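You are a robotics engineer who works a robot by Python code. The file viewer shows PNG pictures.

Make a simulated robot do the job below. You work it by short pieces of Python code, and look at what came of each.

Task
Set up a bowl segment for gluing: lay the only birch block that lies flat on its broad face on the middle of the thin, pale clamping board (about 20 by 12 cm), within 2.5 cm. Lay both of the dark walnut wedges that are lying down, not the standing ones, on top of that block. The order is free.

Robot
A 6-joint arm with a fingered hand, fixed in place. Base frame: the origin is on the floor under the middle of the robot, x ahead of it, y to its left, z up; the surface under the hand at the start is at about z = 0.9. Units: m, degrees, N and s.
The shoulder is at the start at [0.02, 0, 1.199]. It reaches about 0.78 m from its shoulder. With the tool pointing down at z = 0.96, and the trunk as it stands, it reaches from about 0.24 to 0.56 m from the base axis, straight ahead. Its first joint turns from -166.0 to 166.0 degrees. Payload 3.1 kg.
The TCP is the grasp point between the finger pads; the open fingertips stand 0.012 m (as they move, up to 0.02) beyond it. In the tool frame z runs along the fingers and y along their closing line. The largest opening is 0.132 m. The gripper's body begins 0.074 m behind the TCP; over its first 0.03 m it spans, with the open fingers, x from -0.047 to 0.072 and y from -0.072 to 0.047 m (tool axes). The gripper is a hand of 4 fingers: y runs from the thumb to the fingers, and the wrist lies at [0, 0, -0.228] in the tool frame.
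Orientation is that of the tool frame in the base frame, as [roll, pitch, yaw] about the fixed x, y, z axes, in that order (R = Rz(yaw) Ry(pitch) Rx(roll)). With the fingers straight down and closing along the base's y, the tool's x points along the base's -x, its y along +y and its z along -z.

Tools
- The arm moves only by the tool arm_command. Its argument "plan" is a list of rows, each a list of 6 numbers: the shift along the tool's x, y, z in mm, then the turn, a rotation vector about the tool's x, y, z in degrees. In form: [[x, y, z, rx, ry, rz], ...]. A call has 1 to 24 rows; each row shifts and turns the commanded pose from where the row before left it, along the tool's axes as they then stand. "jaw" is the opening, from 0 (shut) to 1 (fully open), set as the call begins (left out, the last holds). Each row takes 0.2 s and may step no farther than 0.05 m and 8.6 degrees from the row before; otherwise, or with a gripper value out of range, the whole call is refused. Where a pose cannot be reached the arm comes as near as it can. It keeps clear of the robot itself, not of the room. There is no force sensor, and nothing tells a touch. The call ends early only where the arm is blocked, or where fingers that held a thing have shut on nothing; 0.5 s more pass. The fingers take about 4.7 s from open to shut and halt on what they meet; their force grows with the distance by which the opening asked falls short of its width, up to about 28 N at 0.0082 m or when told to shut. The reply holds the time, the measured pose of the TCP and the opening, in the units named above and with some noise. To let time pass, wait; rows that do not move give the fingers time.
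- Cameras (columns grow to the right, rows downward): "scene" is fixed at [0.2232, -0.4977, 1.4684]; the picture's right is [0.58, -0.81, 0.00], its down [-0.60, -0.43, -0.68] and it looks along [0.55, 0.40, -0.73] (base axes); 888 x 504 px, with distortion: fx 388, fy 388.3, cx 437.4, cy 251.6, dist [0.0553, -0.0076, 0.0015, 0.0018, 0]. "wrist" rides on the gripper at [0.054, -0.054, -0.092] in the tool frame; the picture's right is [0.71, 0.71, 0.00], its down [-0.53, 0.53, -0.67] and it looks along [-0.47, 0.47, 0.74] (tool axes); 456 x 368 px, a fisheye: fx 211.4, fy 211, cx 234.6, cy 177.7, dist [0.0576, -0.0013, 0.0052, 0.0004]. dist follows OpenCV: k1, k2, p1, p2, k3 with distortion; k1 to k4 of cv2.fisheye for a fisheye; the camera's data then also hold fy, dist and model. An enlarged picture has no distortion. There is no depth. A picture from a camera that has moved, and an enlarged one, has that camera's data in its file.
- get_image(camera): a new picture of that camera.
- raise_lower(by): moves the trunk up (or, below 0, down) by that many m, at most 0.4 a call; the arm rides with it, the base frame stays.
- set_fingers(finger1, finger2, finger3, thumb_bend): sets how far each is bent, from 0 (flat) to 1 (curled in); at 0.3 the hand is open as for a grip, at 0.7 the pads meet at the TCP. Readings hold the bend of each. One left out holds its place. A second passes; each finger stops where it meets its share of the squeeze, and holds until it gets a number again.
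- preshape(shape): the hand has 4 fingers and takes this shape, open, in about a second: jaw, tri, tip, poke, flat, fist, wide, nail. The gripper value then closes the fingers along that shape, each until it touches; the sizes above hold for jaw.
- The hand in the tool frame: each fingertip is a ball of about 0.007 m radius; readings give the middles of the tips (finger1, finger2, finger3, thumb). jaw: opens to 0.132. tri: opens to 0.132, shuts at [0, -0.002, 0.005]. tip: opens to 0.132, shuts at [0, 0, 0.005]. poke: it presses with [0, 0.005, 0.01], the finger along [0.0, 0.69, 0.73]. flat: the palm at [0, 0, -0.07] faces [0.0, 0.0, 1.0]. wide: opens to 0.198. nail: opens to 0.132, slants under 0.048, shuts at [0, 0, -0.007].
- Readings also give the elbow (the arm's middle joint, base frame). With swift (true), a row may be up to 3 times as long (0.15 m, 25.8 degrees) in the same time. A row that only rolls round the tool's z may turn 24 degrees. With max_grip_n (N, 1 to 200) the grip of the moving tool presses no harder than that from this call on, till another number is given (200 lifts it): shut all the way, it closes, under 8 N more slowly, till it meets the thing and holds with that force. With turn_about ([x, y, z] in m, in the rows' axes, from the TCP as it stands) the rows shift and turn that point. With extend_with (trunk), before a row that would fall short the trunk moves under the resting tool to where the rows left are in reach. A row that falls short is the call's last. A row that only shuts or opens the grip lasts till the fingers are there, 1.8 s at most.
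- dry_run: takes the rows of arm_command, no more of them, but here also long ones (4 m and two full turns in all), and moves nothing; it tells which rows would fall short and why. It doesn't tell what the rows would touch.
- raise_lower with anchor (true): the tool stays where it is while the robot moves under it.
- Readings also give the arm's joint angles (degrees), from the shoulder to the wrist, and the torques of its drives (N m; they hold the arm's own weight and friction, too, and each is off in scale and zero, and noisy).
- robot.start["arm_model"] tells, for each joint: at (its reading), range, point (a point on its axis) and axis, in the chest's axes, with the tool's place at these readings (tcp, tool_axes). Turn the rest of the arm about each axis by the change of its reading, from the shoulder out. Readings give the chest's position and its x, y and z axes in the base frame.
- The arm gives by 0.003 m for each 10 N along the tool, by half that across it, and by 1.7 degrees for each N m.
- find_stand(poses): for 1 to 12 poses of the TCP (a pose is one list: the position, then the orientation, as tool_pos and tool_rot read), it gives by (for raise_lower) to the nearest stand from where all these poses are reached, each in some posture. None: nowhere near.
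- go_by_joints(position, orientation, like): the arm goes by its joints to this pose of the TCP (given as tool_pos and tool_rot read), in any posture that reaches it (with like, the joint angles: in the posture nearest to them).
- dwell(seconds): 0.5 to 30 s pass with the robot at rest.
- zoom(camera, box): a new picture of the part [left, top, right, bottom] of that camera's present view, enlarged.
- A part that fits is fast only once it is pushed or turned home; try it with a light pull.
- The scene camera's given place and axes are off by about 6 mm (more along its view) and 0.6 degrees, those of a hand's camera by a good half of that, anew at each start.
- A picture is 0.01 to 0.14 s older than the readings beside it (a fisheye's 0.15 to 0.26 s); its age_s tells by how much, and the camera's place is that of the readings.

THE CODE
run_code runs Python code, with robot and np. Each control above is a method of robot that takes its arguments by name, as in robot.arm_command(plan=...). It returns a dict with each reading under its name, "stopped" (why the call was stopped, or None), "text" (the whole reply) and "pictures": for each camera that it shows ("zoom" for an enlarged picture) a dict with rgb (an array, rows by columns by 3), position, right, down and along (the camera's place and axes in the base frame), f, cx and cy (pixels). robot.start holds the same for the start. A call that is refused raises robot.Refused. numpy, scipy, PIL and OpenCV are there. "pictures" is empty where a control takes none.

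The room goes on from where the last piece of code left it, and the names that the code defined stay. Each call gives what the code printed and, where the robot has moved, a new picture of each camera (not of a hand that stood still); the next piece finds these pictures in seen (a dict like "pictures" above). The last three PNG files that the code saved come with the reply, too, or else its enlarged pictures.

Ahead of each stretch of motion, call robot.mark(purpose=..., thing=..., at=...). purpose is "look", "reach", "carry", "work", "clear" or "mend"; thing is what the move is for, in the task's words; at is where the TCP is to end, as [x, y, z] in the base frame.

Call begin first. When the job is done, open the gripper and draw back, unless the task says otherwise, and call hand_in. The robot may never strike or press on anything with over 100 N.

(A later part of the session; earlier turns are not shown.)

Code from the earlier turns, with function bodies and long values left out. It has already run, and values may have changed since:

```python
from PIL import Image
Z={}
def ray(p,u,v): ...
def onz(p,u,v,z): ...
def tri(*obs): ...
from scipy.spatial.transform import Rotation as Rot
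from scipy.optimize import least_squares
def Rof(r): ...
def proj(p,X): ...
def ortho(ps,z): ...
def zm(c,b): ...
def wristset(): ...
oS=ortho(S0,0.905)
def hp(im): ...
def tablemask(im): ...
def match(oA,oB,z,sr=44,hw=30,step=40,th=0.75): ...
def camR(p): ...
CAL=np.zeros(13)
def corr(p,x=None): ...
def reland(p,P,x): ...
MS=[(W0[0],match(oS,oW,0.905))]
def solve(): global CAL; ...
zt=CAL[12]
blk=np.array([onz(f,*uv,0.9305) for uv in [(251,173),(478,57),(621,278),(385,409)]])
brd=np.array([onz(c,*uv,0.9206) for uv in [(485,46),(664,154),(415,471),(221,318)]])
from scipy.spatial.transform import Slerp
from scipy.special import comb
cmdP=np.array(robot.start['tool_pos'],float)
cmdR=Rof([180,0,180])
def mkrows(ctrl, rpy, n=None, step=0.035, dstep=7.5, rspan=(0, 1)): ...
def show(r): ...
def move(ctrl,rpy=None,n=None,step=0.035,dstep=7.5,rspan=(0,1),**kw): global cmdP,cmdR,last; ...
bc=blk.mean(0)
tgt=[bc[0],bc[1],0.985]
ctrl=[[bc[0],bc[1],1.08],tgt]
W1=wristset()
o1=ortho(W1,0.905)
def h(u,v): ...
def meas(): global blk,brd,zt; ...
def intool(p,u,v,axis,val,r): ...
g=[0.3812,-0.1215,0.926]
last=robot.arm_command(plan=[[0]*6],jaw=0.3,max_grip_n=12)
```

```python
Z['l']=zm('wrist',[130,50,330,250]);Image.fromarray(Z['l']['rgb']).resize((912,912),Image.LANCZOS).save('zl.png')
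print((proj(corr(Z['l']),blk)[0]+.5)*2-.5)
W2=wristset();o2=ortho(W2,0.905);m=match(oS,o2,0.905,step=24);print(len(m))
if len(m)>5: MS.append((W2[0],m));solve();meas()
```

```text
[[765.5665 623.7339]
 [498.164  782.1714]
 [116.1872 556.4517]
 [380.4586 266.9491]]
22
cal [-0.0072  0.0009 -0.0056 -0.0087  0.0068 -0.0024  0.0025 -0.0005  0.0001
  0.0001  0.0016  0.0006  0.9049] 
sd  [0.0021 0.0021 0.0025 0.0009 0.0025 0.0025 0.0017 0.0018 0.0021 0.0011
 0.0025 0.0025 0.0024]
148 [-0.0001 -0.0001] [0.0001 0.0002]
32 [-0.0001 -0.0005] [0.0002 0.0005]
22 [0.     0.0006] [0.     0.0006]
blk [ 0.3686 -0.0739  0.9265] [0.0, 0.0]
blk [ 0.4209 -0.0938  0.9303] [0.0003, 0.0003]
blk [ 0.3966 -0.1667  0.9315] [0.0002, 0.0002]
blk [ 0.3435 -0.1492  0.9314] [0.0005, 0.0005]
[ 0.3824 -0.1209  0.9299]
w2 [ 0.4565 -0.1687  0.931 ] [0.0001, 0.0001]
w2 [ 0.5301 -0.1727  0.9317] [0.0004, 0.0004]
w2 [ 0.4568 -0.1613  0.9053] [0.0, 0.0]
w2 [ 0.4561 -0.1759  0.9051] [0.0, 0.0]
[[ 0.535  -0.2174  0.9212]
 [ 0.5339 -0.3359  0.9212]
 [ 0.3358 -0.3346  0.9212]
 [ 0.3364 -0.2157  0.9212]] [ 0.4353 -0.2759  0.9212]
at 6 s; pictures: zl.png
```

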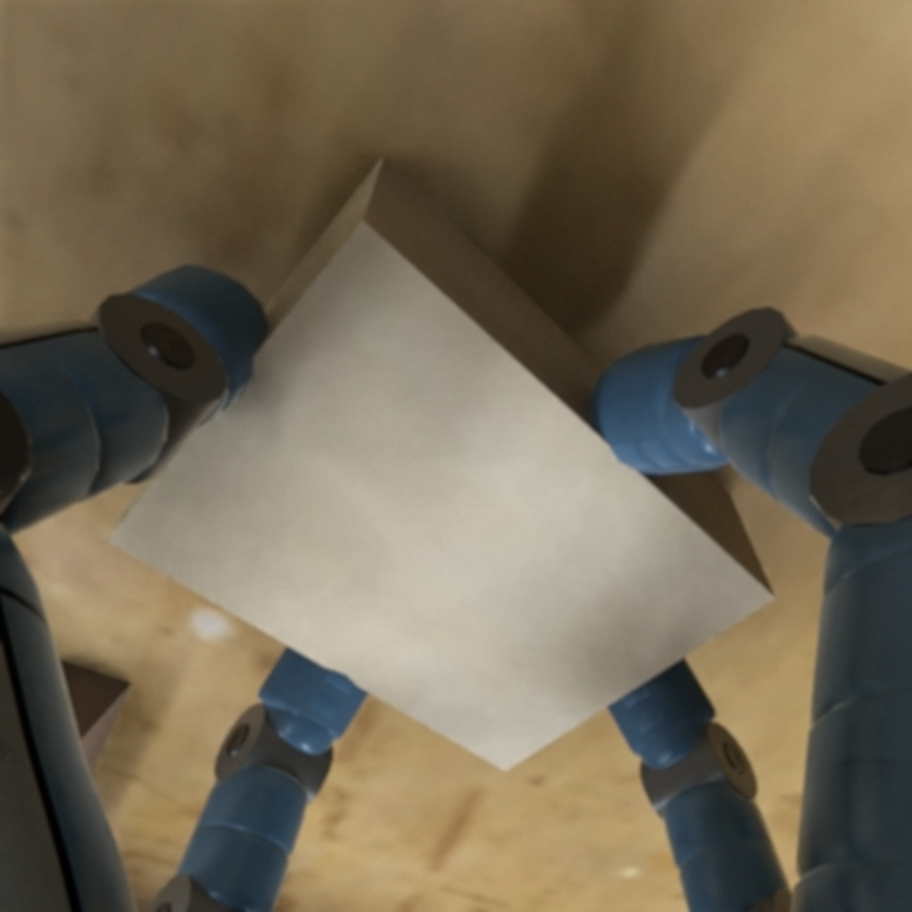

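```python
L_,W_,H_=0.0753,0.0558,0.0262
# block frame like the tool's: x across, y along, z down; origin in the middle of the top
BM=np.array([[W_/2,L_/2,0],[-W_/2,L_/2,0],[-W_/2,-L_/2,0],[W_/2,-L_/2,0],[W_/2,-L_/2,H_]])
def fitpose(obs,p0,rpy0):
    def res(x):
        R=Rof(x[3:]);return np.concatenate([(proj(corr(p),M@R.T+x[:3])[0]-np.array(uv)).ravel() for p,M,uv in obs])
    s=least_squares(res,np.r_[p0,rpy0],x_scale=[.001]*3+[1]*3);return s.x,np.round(s.fun,1)
Z['k']=zm('scene',[240,250,380,370])
x,e=fitpose([(Z['l'],BM,[h(775,598),h(505,771),h(110,541),h(364,221),h(381,157)]),(Z['k'],BM[[2,3,4]],[(541,308),(405,389),(423,425)])],[0.38,-0.122,0.931],[180,0,162])
print(x,e)
off=Rof(last['tool_rot']).T@(x[:3]-last['tool_pos']);print(off)
```

```text
[  0.3772  -0.1241   0.9324 179.9506   0.8515 163.7686] [ 0.4 -0.3  0.3 -0.6 -1.2 -0.1 -0.   0.   1.4 -0.4  0.7 -0.7  0.1  0.6
  0.5 -1.3]
[ 0.0024 -0.0037 -0.0055]
at 6 s; pictures: 068_zoom.png
```

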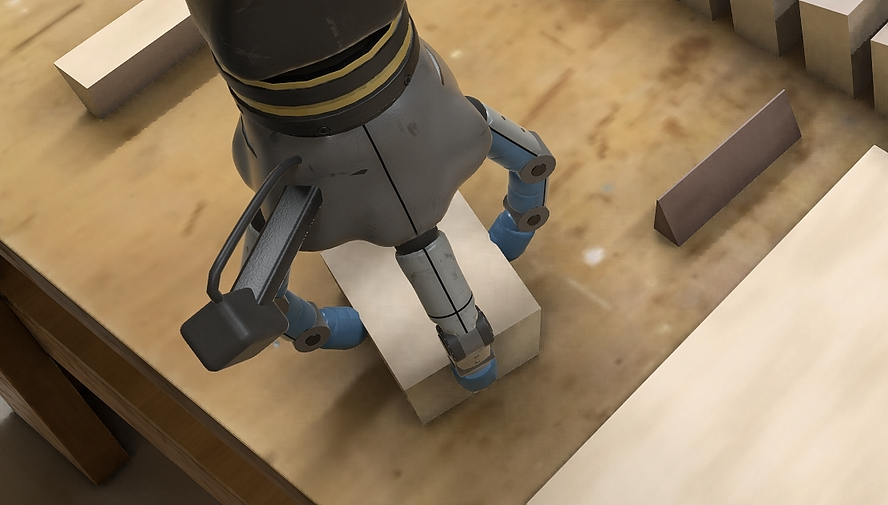

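```python
t=np.array([0.4390,-0.2770,0.9418])
ctrl=[cmdP+[0,0,0.085],t+[0,0,0.075],t+[0,0,0.03],t]
rows,P,Rs=mkrows(ctrl,[180,0,88.3],n=16,rspan=(0.1,0.85));print(P)
print(robot.dry_run(plan=rows.tolist())['text'])
robot.mark(purpose='carry',thing='birch block onto the middle of the clamping board',at=t.tolist())
move(ctrl,[180,0,88.3],n=16,rspan=(0.1,0.85))
Z['m']=zm('scene',[315,265,485,425]);Image.fromarray(Z['m']['rgb']).save('zm.png')
Z['n']=zm('wrist',[130,50,330,250]);Image.fromarray(Z['n']['rgb']).resize((912,912),Image.LANCZOS).save('zn.png')
```

```text
[[ 0.3813 -0.1218  0.9325]
 [ 0.382  -0.1236  0.9416]
 [ 0.3836 -0.1281  0.9526]
 [ 0.3866 -0.1361  0.9641]
 [ 0.391  -0.1478  0.9747]
 [ 0.3965 -0.1626  0.9834]
 [ 0.4028 -0.1795  0.9898]
 [ 0.4095 -0.1976  0.9936]
 [ 0.4163 -0.216   0.9947]
 [ 0.423  -0.2339  0.9928]
 [ 0.429  -0.2501  0.9879]
 [ 0.4339 -0.2634  0.9797]
 [ 0.4372 -0.2721  0.9688]
 [ 0.4386 -0.2759  0.9576]
 [ 0.439  -0.2769  0.9483]
 [ 0.439  -0.277   0.9418]]
every row is in reach
fingertips at the last pose, as now bent (base frame): [[0.439, -0.246, 0.939], [0.477, -0.278, 0.938], [0.437, -0.31, 0.939], [0.393, -0.276, 0.938]]
16 rows; cmd [ 0.439  -0.277   0.9418]
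t 9.7
stopped None
tool_pos [0.4389, -0.2772, 0.9447]
tool_rot [180.0, 0.0, 88.1]
width 0.066
bend [0.56, 0.5, 0.54, 0.47]
fingertips [[0.031, -0.0004, 0.0043], [-0.0003, 0.0387, 0.0052], [-0.0331, -0.0003, 0.0048], [0.0, -0.045, 0.0053]]
joint angles [33.8, 62.0, 0.0, 62.3, 0.3, 55.6, -32.1]
joint torques [0.39, -11.23, -0.96, -3.32, -0.12, 0.07, -0.01]
at 10 s; pictures: scene, wrist, zm.png, zn.png
```

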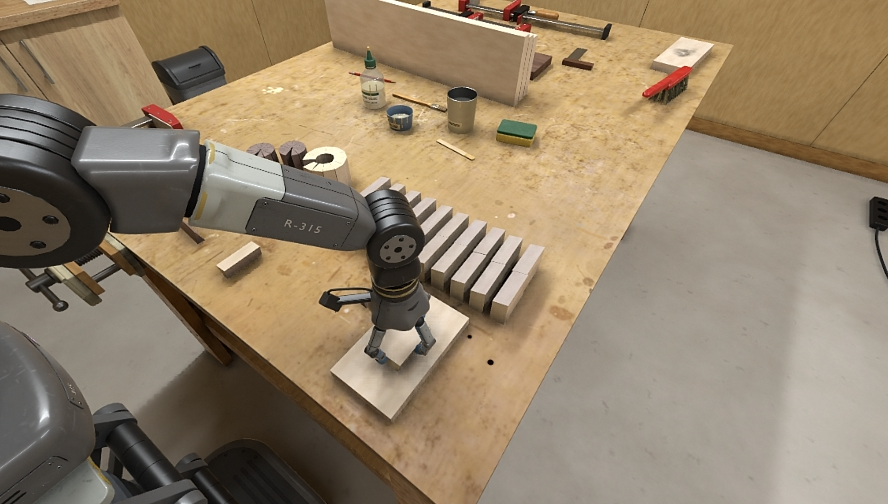

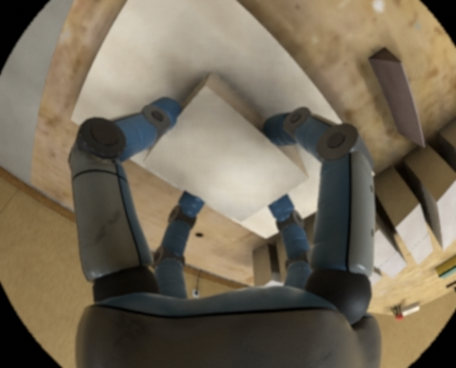

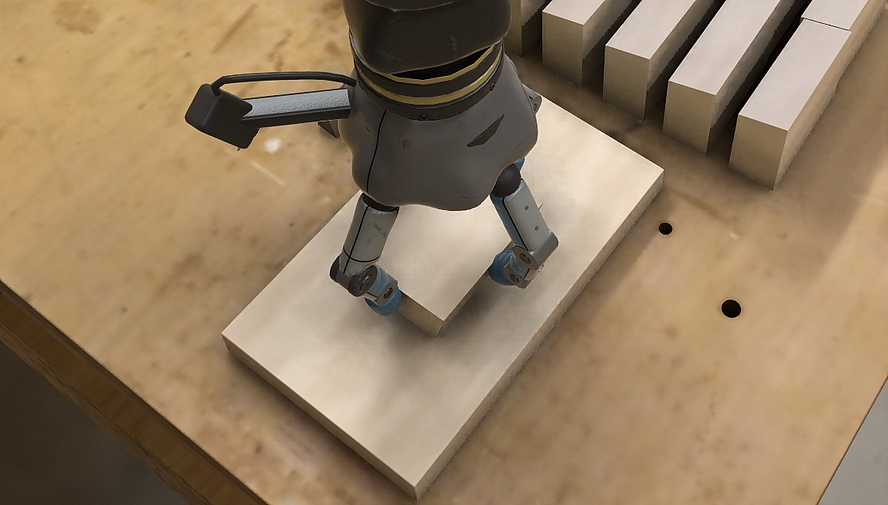

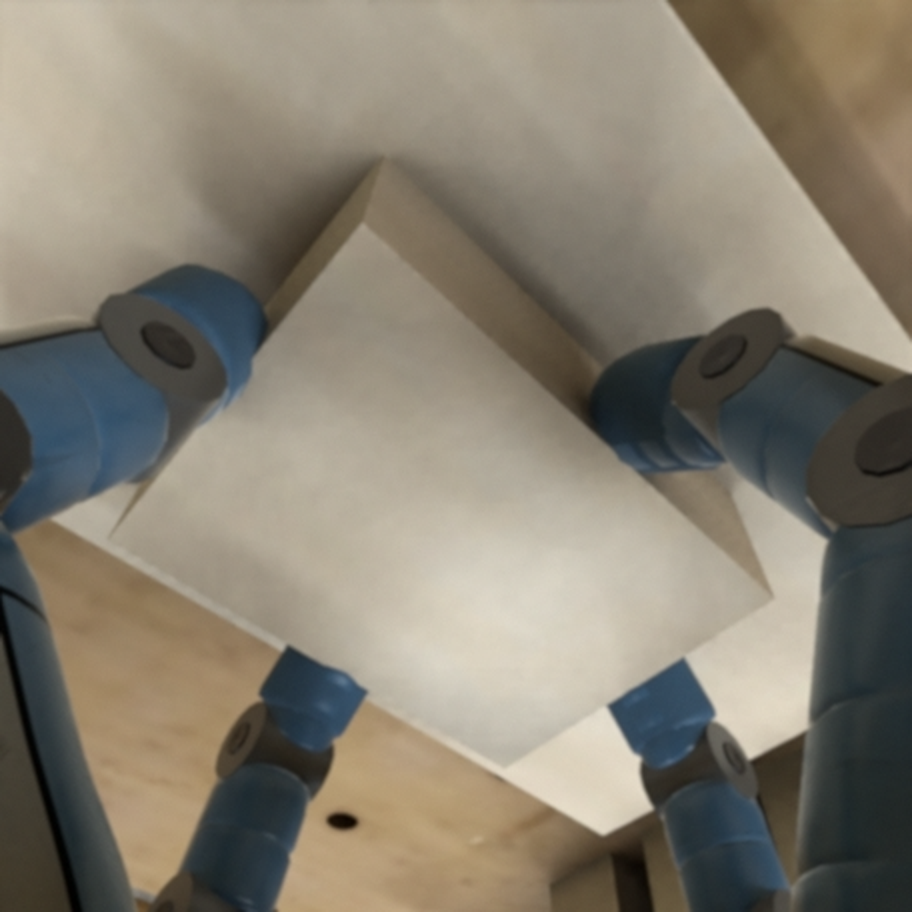

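```python
robot.mark(purpose='clear',thing='birch block on the clamping board',at=cmdP.tolist())
last=robot.arm_command(plan=[[0]*6],jaw=0.74);show(last)
W3=wristset()+[zm('wrist',[320,0,440,120]),zm('wrist',[10,60,130,180])];o3=ortho(W3,0.905);m=match(oS,o3,0.905,step=24);print(len(m))
if len(m)>5: MS.append((W3[0],m));solve();meas()
Z['o']=zm('wrist',[345,40,455,155]);Image.fromarray(Z['o']['rgb']).resize((912,912),Image.LANCZOS).save('zo.png')
Z['n']=zm('wrist',[130,50,330,250]);Image.fromarray(Z['n']['rgb']).resize((912,912),Image.LANCZOS).save('zn.png')
```

```text
t 11.0
stopped None
tool_pos [0.4389, -0.2772, 0.9443]
tool_rot [180.0, 0.0, 88.2]
width 0.0952
bend [0.41, 0.4, 0.41, 0.41]
fingertips [[0.0549, -0.0002, 0.0049], [-0.0001, 0.0553, 0.0054], [-0.055, -0.0003, 0.0062], [0.0004, -0.0564, 0.0044]]
joint angles [33.8, 61.9, 0.0, 62.5, 0.2, 55.4, -32.2]
joint torques [0.41, -12.0, -0.99, -3.43, -0.07, 0.0, 0.04]
28
cal [-0.0031 -0.0014 -0.0048 -0.0085  0.0062 -0.0041  0.0002  0.0016  0.0027
  0.0001  0.0019 -0.0011  0.9029] 
sd  [0.0011 0.0017 0.0021 0.0008 0.0022 0.0022 0.0006 0.0015 0.0017 0.0009
 0.0022 0.0023 0.0023]
148 [ 0.0001 -0.0001] [0.0001 0.0002]
32 [-0.0004 -0.0005] [0.0005 0.0006]
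22 [-0.0013  0.0001] [0.0013 0.0001]
28 [ 0.0005 -0.0007] [0.0005 0.0008]
blk [ 0.3731 -0.0736  0.9245] [0.0, 0.0]
blk [ 0.4256 -0.0939  0.9288] [0.0003, 0.0003]
blk [ 0.4012 -0.1672  0.9302] [0.0003, 0.0003]
blk [ 0.3478 -0.1498  0.9301] [0.0006, 0.0006]
[ 0.3869 -0.1211  0.9284]
w2 [ 0.4614 -0.1691  0.9298] [0.0001, 0.0001]
w2 [ 0.5352 -0.1731  0.9306] [0.0004, 0.0004]
w2 [ 0.4616 -0.1617  0.9039] [0.0, 0.0]
w2 [ 0.4609 -0.1764  0.9037] [0.0, 0.0]
[[ 0.5407 -0.2175  0.9192]
 [ 0.5399 -0.3367  0.9192]
 [ 0.3407 -0.3357  0.9192]
 [ 0.341  -0.2162  0.9192]] [ 0.4406 -0.2765  0.9192]
at 11 s; pictures: scene, wrist, zo.png, zn.png
```

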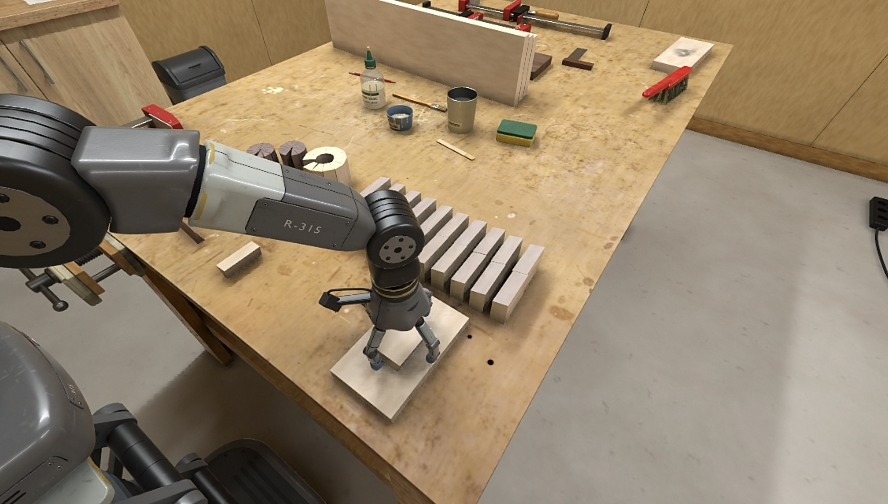

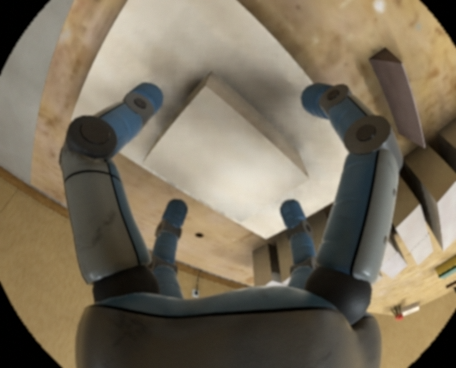

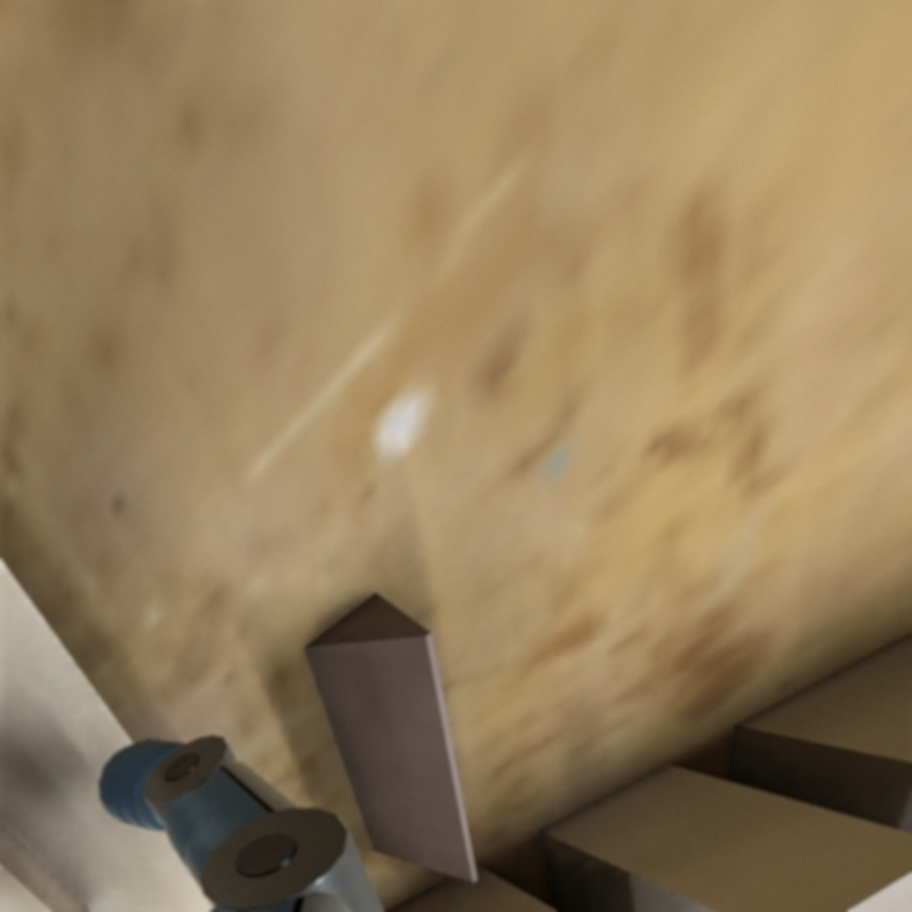

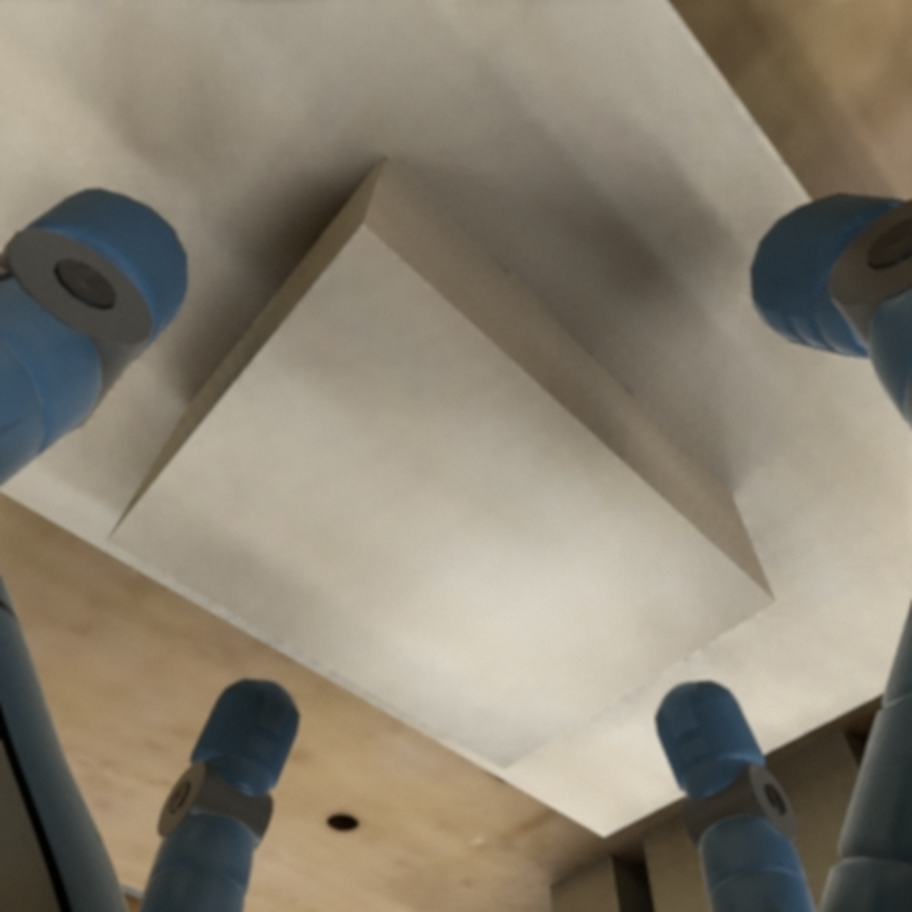

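```python
w2=np.array([0.498,-0.171,0.975])
ctrl=[cmdP+[0,0,0.04],cmdP+[0,0,0.075],w2+[0,0,0.045],w2]
rows,P,Rs=mkrows(ctrl,[180,0,132],n=11,rspan=(0.27,1));print(P)
print(robot.dry_run(plan=rows.tolist())['text'])
robot.mark(purpose='reach',thing='lying walnut wedge beside the board',at=[0.498,-0.171,0.92])
move(ctrl,[180,0,132],n=11,rspan=(0.27,1))
W4=wristset();o4=ortho(W4,0.905);m=match(oS,o4,0.905,step=24);print(len(m))
if len(m)>5: MS.append((W4[0],m));solve();meas()
Z['p']=zm('wrist',[135,60,335,260]);Image.fromarray(Z['p']['rgb']).resize((912,912),Image.LANCZOS).save('zp.png')
Z['m']=zm('scene',[315,265,485,425]);Image.fromarray(Z['m']['rgb']).save('zm.png')
```

```text
[[ 0.439  -0.2769  0.9497]
 [ 0.4395 -0.2761  0.962 ]
 [ 0.4418 -0.272   0.9775]
 [ 0.4478 -0.2611  0.992 ]
 [ 0.457  -0.2446  1.0013]
 [ 0.4675 -0.2259  1.0053]
 [ 0.4777 -0.2074  1.0048]
 [ 0.4868 -0.191   1.0004]
 [ 0.4937 -0.1787  0.9925]
 [ 0.4973 -0.1723  0.9827]
 [ 0.498  -0.171   0.975 ]]
every row is in reach
fingertips at the last pose, as now bent (base frame): [[0.46, -0.13, 0.971], [0.538, -0.134, 0.971], [0.534, -0.212, 0.97], [0.455, -0.209, 0.971]]
11 rows; cmd [ 0.498 -0.171  0.975]
t 13.6
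stopped None
tool_pos [0.4978, -0.1704, 0.975]
tool_rot [-179.8, 0.1, 132.2]
width 0.0952
bend [0.41, 0.4, 0.41, 0.41]
fingertips [[0.0549, -0.0002, 0.0049], [-0.0001, 0.0553, 0.0054], [-0.055, -0.0003, 0.0062], [0.0004, -0.0564, 0.0044]]
joint angles [19.6, 59.8, 0.0, 59.7, -0.2, 60.5, -61.7]
joint torques [0.19, -12.2, -0.92, -3.42, -0.09, -0.02, 0.06]
11
cal [-0.0037 -0.0009 -0.0057 -0.0086  0.0079 -0.0023  0.0002  0.0017  0.0023
 -0.0001  0.0002  0.0011  0.9032] 
sd  [0.001  0.0017 0.002  0.0008 0.0022 0.0021 0.0006 0.0015 0.0017 0.0009
 0.0022 0.0022 0.0023]
148 [ 0.0002 -0.0006] [0.0002 0.0006]
32 [-0.0006 -0.0009] [0.0006 0.0009]
22 [-0.0016 -0.0002] [0.0016 0.0002]
28 [ 0.     -0.0013] [0.0002 0.0013]
11 [0.0006 0.0016] [0.0006 0.0016]
blk [ 0.3734 -0.0733  0.9238] [0.0001, 0.0001]
blk [ 0.4257 -0.0942  0.9289] [0.0005, 0.0005]
blk [ 0.4011 -0.1676  0.9301] [0.0002, 0.0002]
blk [ 0.3477 -0.1499  0.9298] [0.0006, 0.0006]
[ 0.387  -0.1212  0.9282]
w2 [ 0.4613 -0.1696  0.9299] [0.0, 0.0]
w2 [ 0.5351 -0.1738  0.9308] [0.0005, 0.0005]
w2 [ 0.4615 -0.1622  0.904 ] [0.0001, 0.0001]
w2 [ 0.4608 -0.1769  0.9038] [0.0001, 0.0001]
[[ 0.5403 -0.2184  0.9195]
 [ 0.5392 -0.3376  0.9195]
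 [ 0.34   -0.3361  0.9195]
 [ 0.3406 -0.2166  0.9195]] [ 0.44   -0.2772  0.9195]
at 14 s; pictures: scene, wrist, zp.png, zm.png
```

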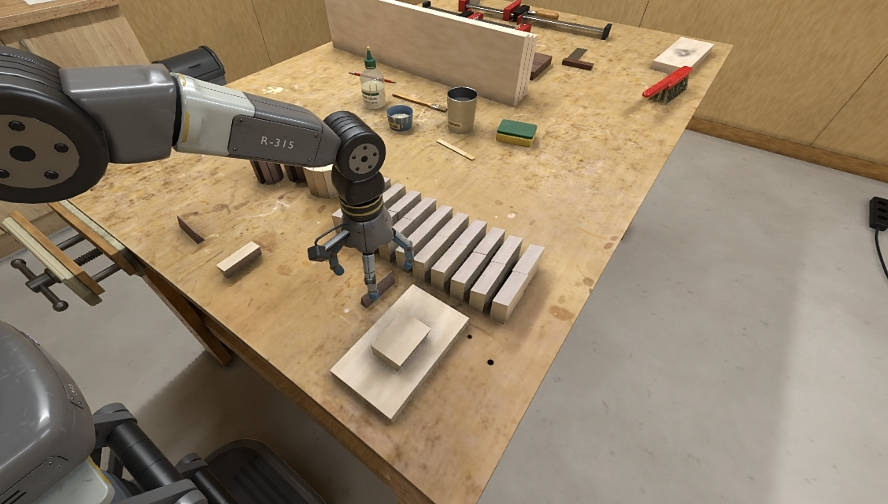

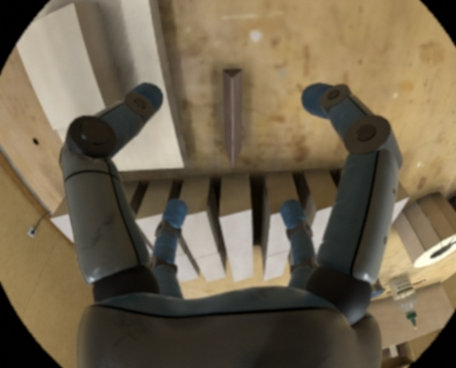

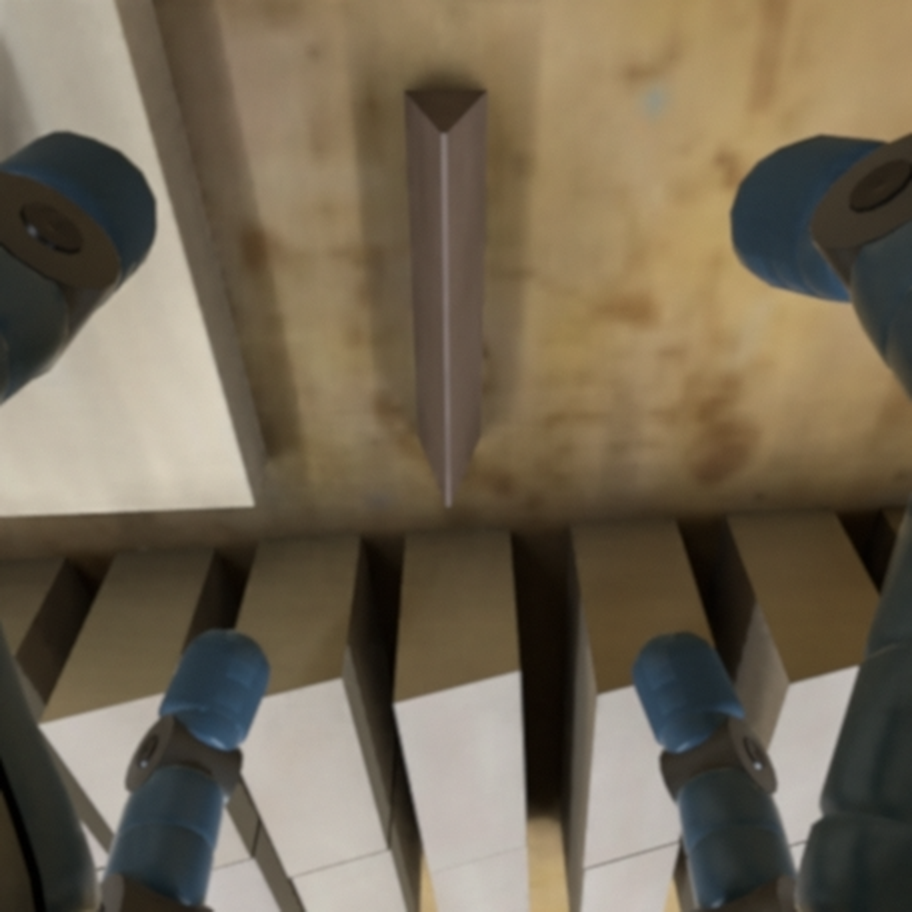

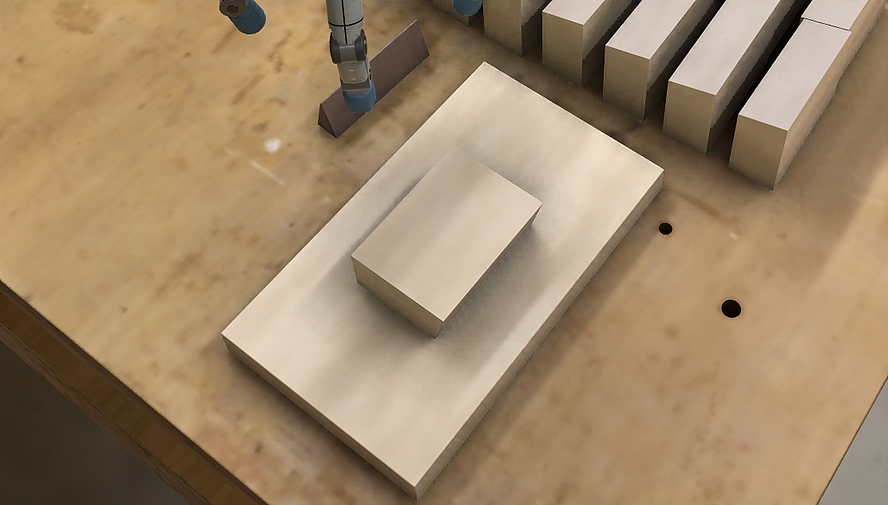

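```python
WL,WB,WH=0.0752,0.0148,0.0262
WM=np.array([[-WL/2,0,WH],[WL/2,0,WH],[-WL/2,WB/2,0],[-WL/2,-WB/2,0],[WL/2,WB/2,0],[WL/2,-WB/2,0]])
o_p=(Z['p'],WM,[h(444,132),h(449,507),h(487,90),h(405,91),h(481,434),h(417,435)])
o_e=(Z['e'],WM[[0,1,2,3,5]],[(258,326),(560,62),(248,392),(308,437),(602,174)])
print(*fitpose([o_p],[0.498,-0.171,0.904],[0,0,-3]))
print(*fitpose([o_p,o_e],[0.498,-0.171,0.904],[0,0,-3]))
mm=corr(Z['m'])
print('board corner',tri((mm,485,62),(corr(Z['p']),*h(253,506))))
bt=np.array([onz(mm,*uv,0.946) for uv in [(351,257),(443,322),(542,204)]]);print(bt,(bt[0]+bt[2])/2)
print('bottom',onz(mm,357,282,0.9198))
```

```text
[ 0.4995 -0.172   0.9005 -0.1703  0.4475 -2.4793] [ 0.2  0.6 -0.2 -1.1 -0.1 -0.3 -0.2 -0.6 -0.6  0.9  0.8  0.5]
[ 0.4981 -0.1717  0.9034 -0.319   1.4362 -2.4668] [ 1.1  0.6  0.6  0.5  1.  -2.3 -0.1 -2.5  0.2  1.1  1.2  0.8  0.9 -1.4
  2.5 -1.3 -0.7  2.2 -0.1  1.  -0.1 -0.6]
board corner (array([ 0.5403, -0.2186,  0.9202]), [0.0003, 0.0003])
[[ 0.3972 -0.2514  0.946 ]
 [ 0.3972 -0.3072  0.946 ]
 [ 0.4727 -0.3075  0.946 ]] [ 0.435  -0.2794  0.946 ]
bottom [ 0.3978 -0.2507  0.9198]
at 14 s; pictures: none, as the robot has not moved
```

```python
g=np.array([0.4985,-0.1720,0.9170])
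robot.mark(purpose='reach',thing='lying walnut wedge beside the board',at=g.tolist())
move([g+[0,0,0.03],g],[180,0,132.3],n=9,jaw=0.32)
last=robot.arm_command(plan=[[0]*6],jaw=0.0,max_grip_n=6);show(last)
Z['q']=zm('wrist',[135,60,335,260]);Image.fromarray(Z['q']['rgb']).resize((912,912),Image.LANCZOS).save('zq.png')
Z['r']=zm('scene',[335,245,435,325]);Image.fromarray(Z['r']['rgb']).save('zr.png')
```

```text
9 rows; cmd [ 0.4985 -0.172   0.917 ]
t 15.8
stopped None
tool_pos [0.4985, -0.1728, 0.9196]
tool_rot [-179.7, 0.0, 132.2]
width 0.0422
bend [0.58, 0.58, 0.57, 0.57]
fingertips [[0.0269, -0.0003, 0.0043], [0.0001, 0.026, 0.0049], [-0.0269, 0.0006, 0.0059], [-0.0001, -0.0277, 0.0047]]
joint angles [19.8, 66.7, 0.0, 58.4, -0.2, 54.8, -61.8]
joint torques [0.02, -11.87, -0.95, -3.61, -0.08, 0.06, 0.08]
t 17.7
stopped None
tool_pos [0.4979, -0.1724, 0.9199]
tool_rot [-179.7, 0.1, 132.2]
width 0.0139
bend [0.67, 0.66, 0.67, 0.66]
fingertips [[0.0128, 0.0, 0.0053], [-0.0002, 0.0131, 0.0041], [-0.0118, 0.0001, 0.0045], [0.0001, -0.0112, 0.0043]]
joint angles [19.8, 66.6, 0.0, 58.5, -0.2, 54.8, -61.8]
joint torques [0.54, -11.74, -0.87, -2.58, -0.07, 0.0, -0.01]
at 18 s; pictures: scene, wrist, zq.png, zr.png
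```

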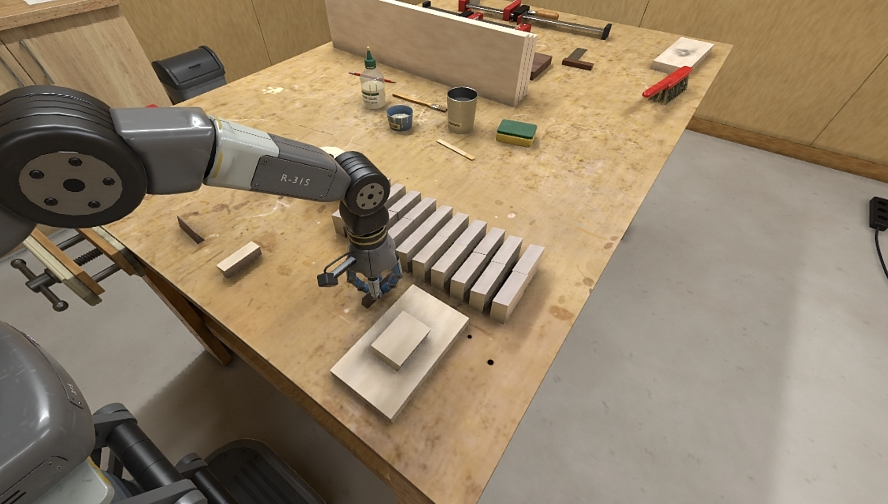

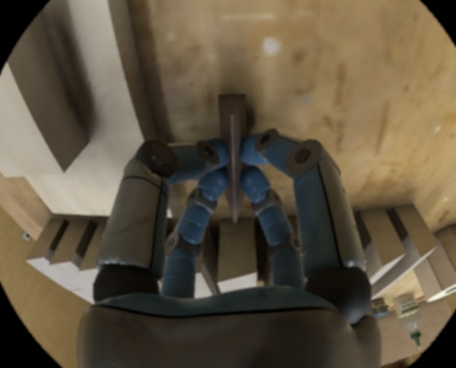

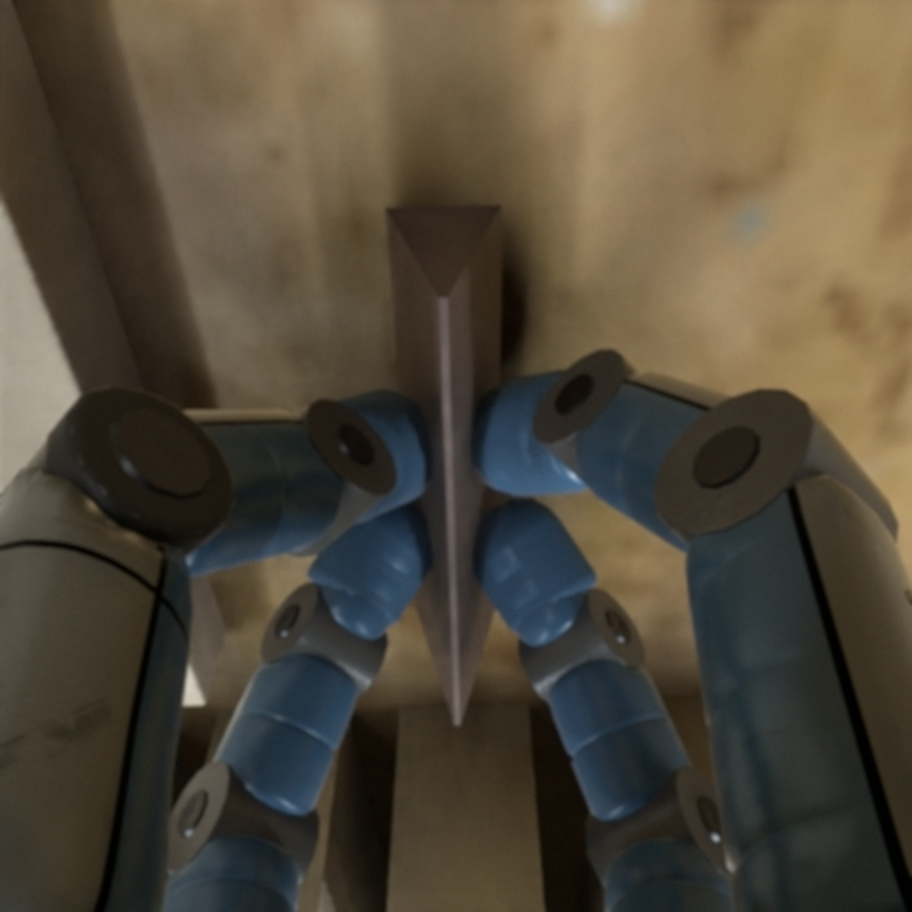

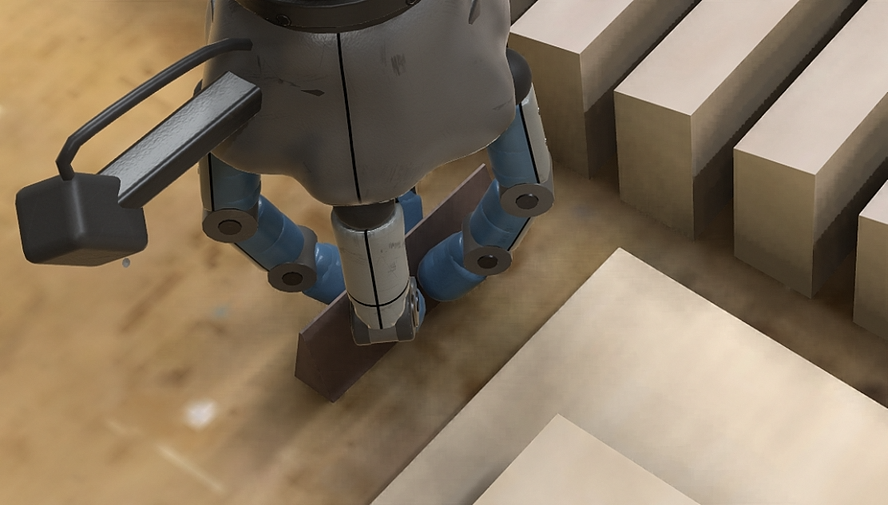

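```python
o_q=(Z['q'],WM[:4],[h(444,298),h(458,726),h(502,205),h(386,208)])
x,e=fitpose([o_q,(Z['r'],WM[[0,1,2,3]],[(300,331),(486,163),(294,376),(333,403)])],[0.498,-0.171,0.904],[0,0,-3]);print(x,e)
print('offset',x[:3]-last['tool_pos'])
t=np.array([0.4350,-0.2912,0.9690])
ctrl=[cmdP+[0,0,0.06],cmdP+[0,0,0.10],t+[0,0,0.045],t]
rows,P,Rs=mkrows(ctrl,[180,0,134.2],n=15,rspan=(0.25,0.9));print(P)
robot.mark(purpose='carry',thing='first walnut wedge onto the birch block',at=[t[0],t[1],0.961])
move(ctrl,[180,0,134.2],n=15,rspan=(0.25,0.9))
Z['s']=zm('wrist',[135,60,335,260]);Image.fromarray(Z['s']['rgb']).resize((912,912),Image.LANCZOS).save('zs.png')
Z['t']=zm('scene',[350,290,460,390]);Image.fromarray(Z['t']['rgb']).save('zt.png')
```

```text
[ 0.4985 -0.1724  0.9031 -0.9851  0.473  -1.7428] [ 0.3  0.9  0.3 -0.1 -0.5  0.6 -0.2  0.7 -0.6  1.8  0.2  0.2 -0.3  0.1
 -0.9 -0.2]
offset [ 0.0006 -0.     -0.0168]
[[ 0.4985 -0.172   0.9233]
 [ 0.4984 -0.1721  0.9324]
 [ 0.4981 -0.1728  0.9443]
 [ 0.4969 -0.1749  0.9582]
 [ 0.494  -0.1804  0.9731]
 [ 0.4886 -0.1907  0.9863]
 [ 0.481  -0.2049  0.9953]
 [ 0.4724 -0.221   1.    ]
 [ 0.4637 -0.2373  1.0014]
 [ 0.4555 -0.2528  0.9999]
 [ 0.4481 -0.2666  0.9961]
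 [ 0.442  -0.2781  0.9904]
 [ 0.4377 -0.2862  0.983 ]
 [ 0.4355 -0.2903  0.9752]
 [ 0.435  -0.2912  0.969 ]]
15 rows; cmd [ 0.435  -0.2912  0.969 ]
t 21.2
stopped None
tool_pos [0.4339, -0.2934, 0.971]
tool_rot [-179.8, -0.1, 134.2]
width 0.0127
bend [0.67, 0.66, 0.67, 0.66]
fingertips [[0.0109, 0.0006, 0.0047], [0.0001, 0.0121, 0.0047], [-0.0118, 0.0001, 0.0045], [0.0001, -0.0112, 0.0043]]
joint angles [35.3, 59.9, 0.0, 60.3, -0.1, 59.8, -79.5]
joint torques [0.28, -11.55, -0.95, -3.69, -0.1, 0.09, 0.11]
at 21 s; pictures: scene, wrist, zs.png, zt.png
```

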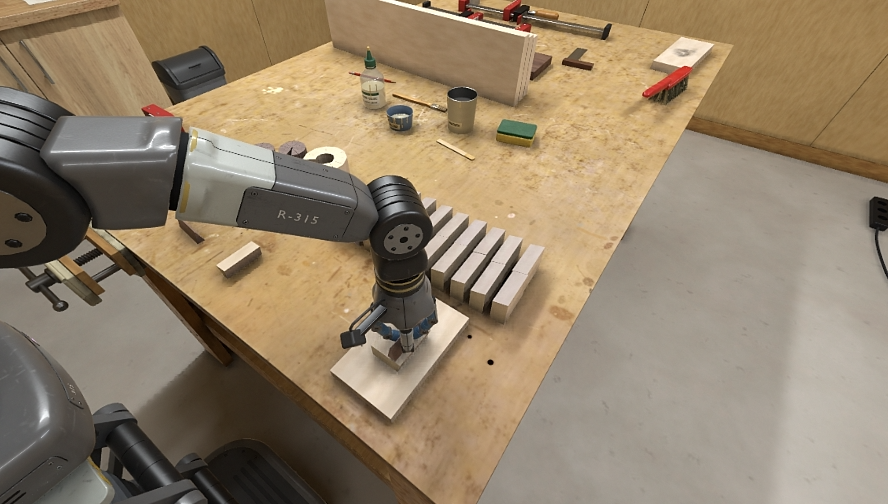

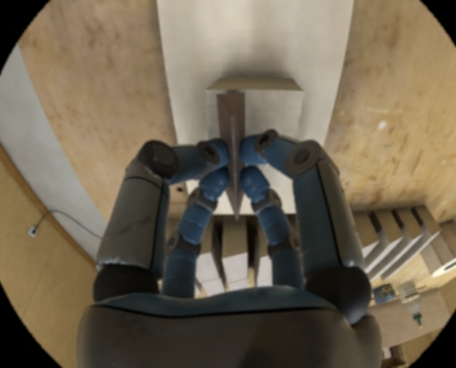

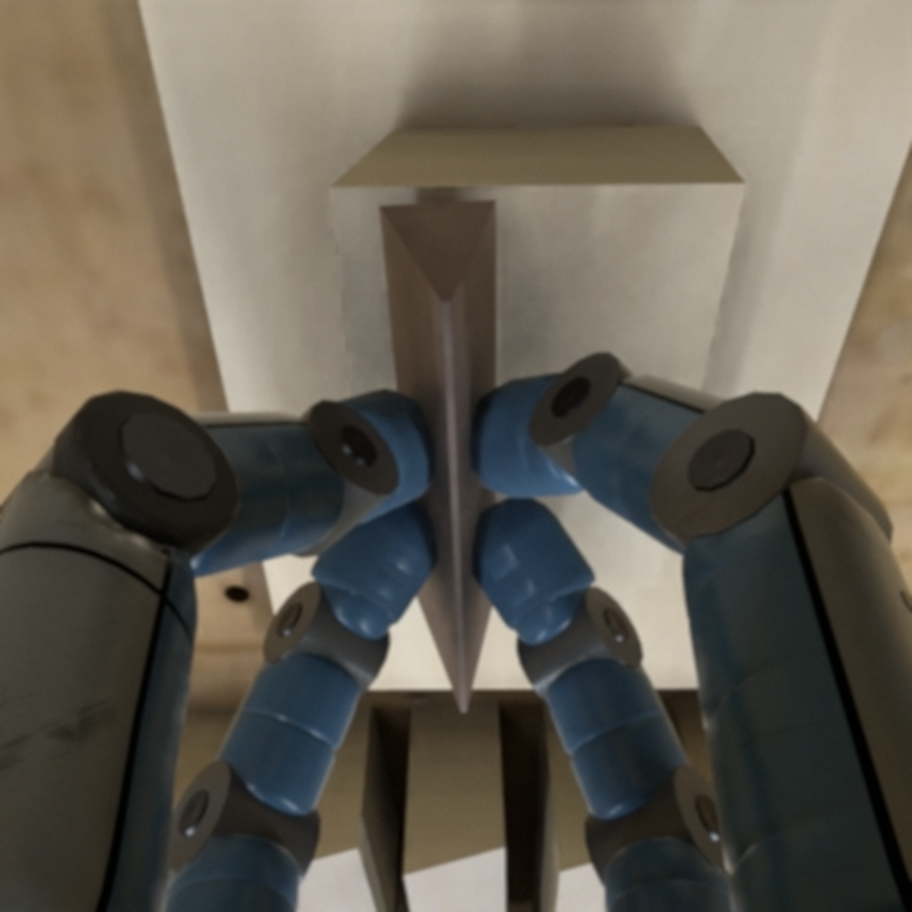

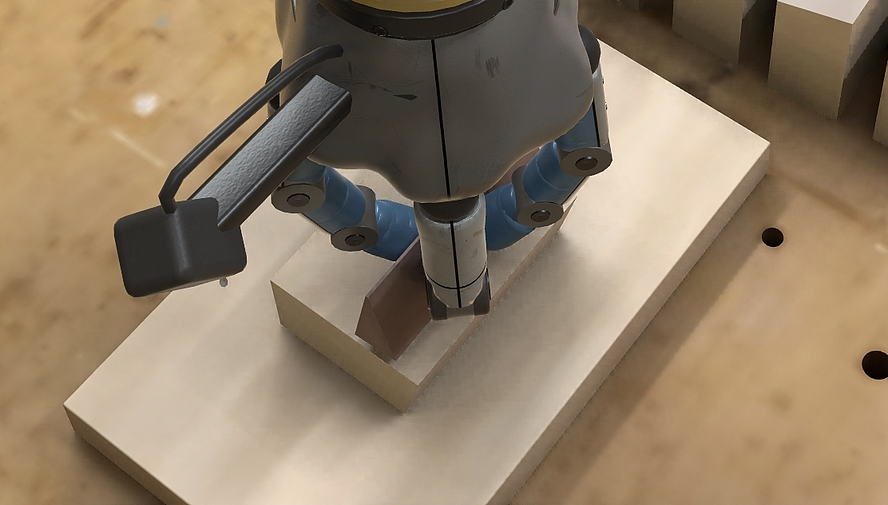

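```python
xw,e=fitpose([(Z['s'],WM[:4],[h(447,302),h(464,714),h(496,200),h(380,206)]),(Z['t'],WM[[0,2,3]],[(366,296),(355,335),(394,361)])],[0.435,-0.29,0.95],[0,0,0]);print(xw,e)
print('offset',xw[:3]-last['tool_pos'])
s=corr(Z['s']);tt=corr(Z['t'])
print(tri((s,*h(745,182)),(tt,271,280)),tri((s,*h(331,186)),(tt,418,385)),tri((s,*h(702,125)),(tt,281,322)))
print(WM@Rof(xw[3:]).T+xw[:3])
```

```text
[ 0.4343 -0.2919  0.9532 -3.038   2.0418  1.0642] [-0.5 -1.5 -0.2 -1.4 -1.  -0.3 -0.4 -0.2 -0.7 -0.2 -0.4 -2.1  1.1 -2. ]
offset [ 0.0004  0.0015 -0.0178]
(array([ 0.3986, -0.2498,  0.9435]), [0.0002, 0.0002]) (array([ 0.3973, -0.3072,  0.9466]), [0.0002, 0.0002]) (array([ 0.3974, -0.251 ,  0.9206]), [0.0004, 0.0004])
[[ 0.3976 -0.2912  0.9807]
 [ 0.4728 -0.2898  0.978 ]
 [ 0.3966 -0.2852  0.9541]
 [ 0.3969 -0.3     0.9549]
 [ 0.4717 -0.2838  0.9514]
 [ 0.472  -0.2986  0.9522]]
at 21 s; pictures: none, as the robot has not moved
```

```python
t=cmdP+[0.0004,0.0004,-0.008]
robot.mark(purpose='carry',thing='first walnut wedge onto the birch block',at=t.tolist())
move([t],n=3)
Z['s']=zm('wrist',[135,60,335,260]);Image.fromarray(Z['s']['rgb']).resize((912,912),Image.LANCZOS).save('zs.png')
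Z['t']=zm('scene',[350,290,460,390]);Image.fromarray(Z['t']['rgb']).save('zt.png')
```

```text
3 rows; cmd [ 0.4354 -0.2908  0.961 ]
t 22.1
stopped None
tool_pos [0.4334, -0.2907, 0.9663]
tool_rot [-180.0, 0.2, 134.1]
width 0.0127
bend [0.67, 0.66, 0.67, 0.66]
fingertips [[0.0122, 0.0005, 0.0039], [0.0001, 0.0121, 0.0047], [-0.0118, 0.0001, 0.0045], [0.0001, -0.0112, 0.0043]]
joint angles [35.2, 60.7, 0.0, 60.0, 0.0, 59.1, -79.3]
joint torques [-0.08, -7.87, -0.98, -1.9, 0.06, -0.11, 0.0]
at 22 s; pictures: scene, wrist, zs.png, zt.png
```

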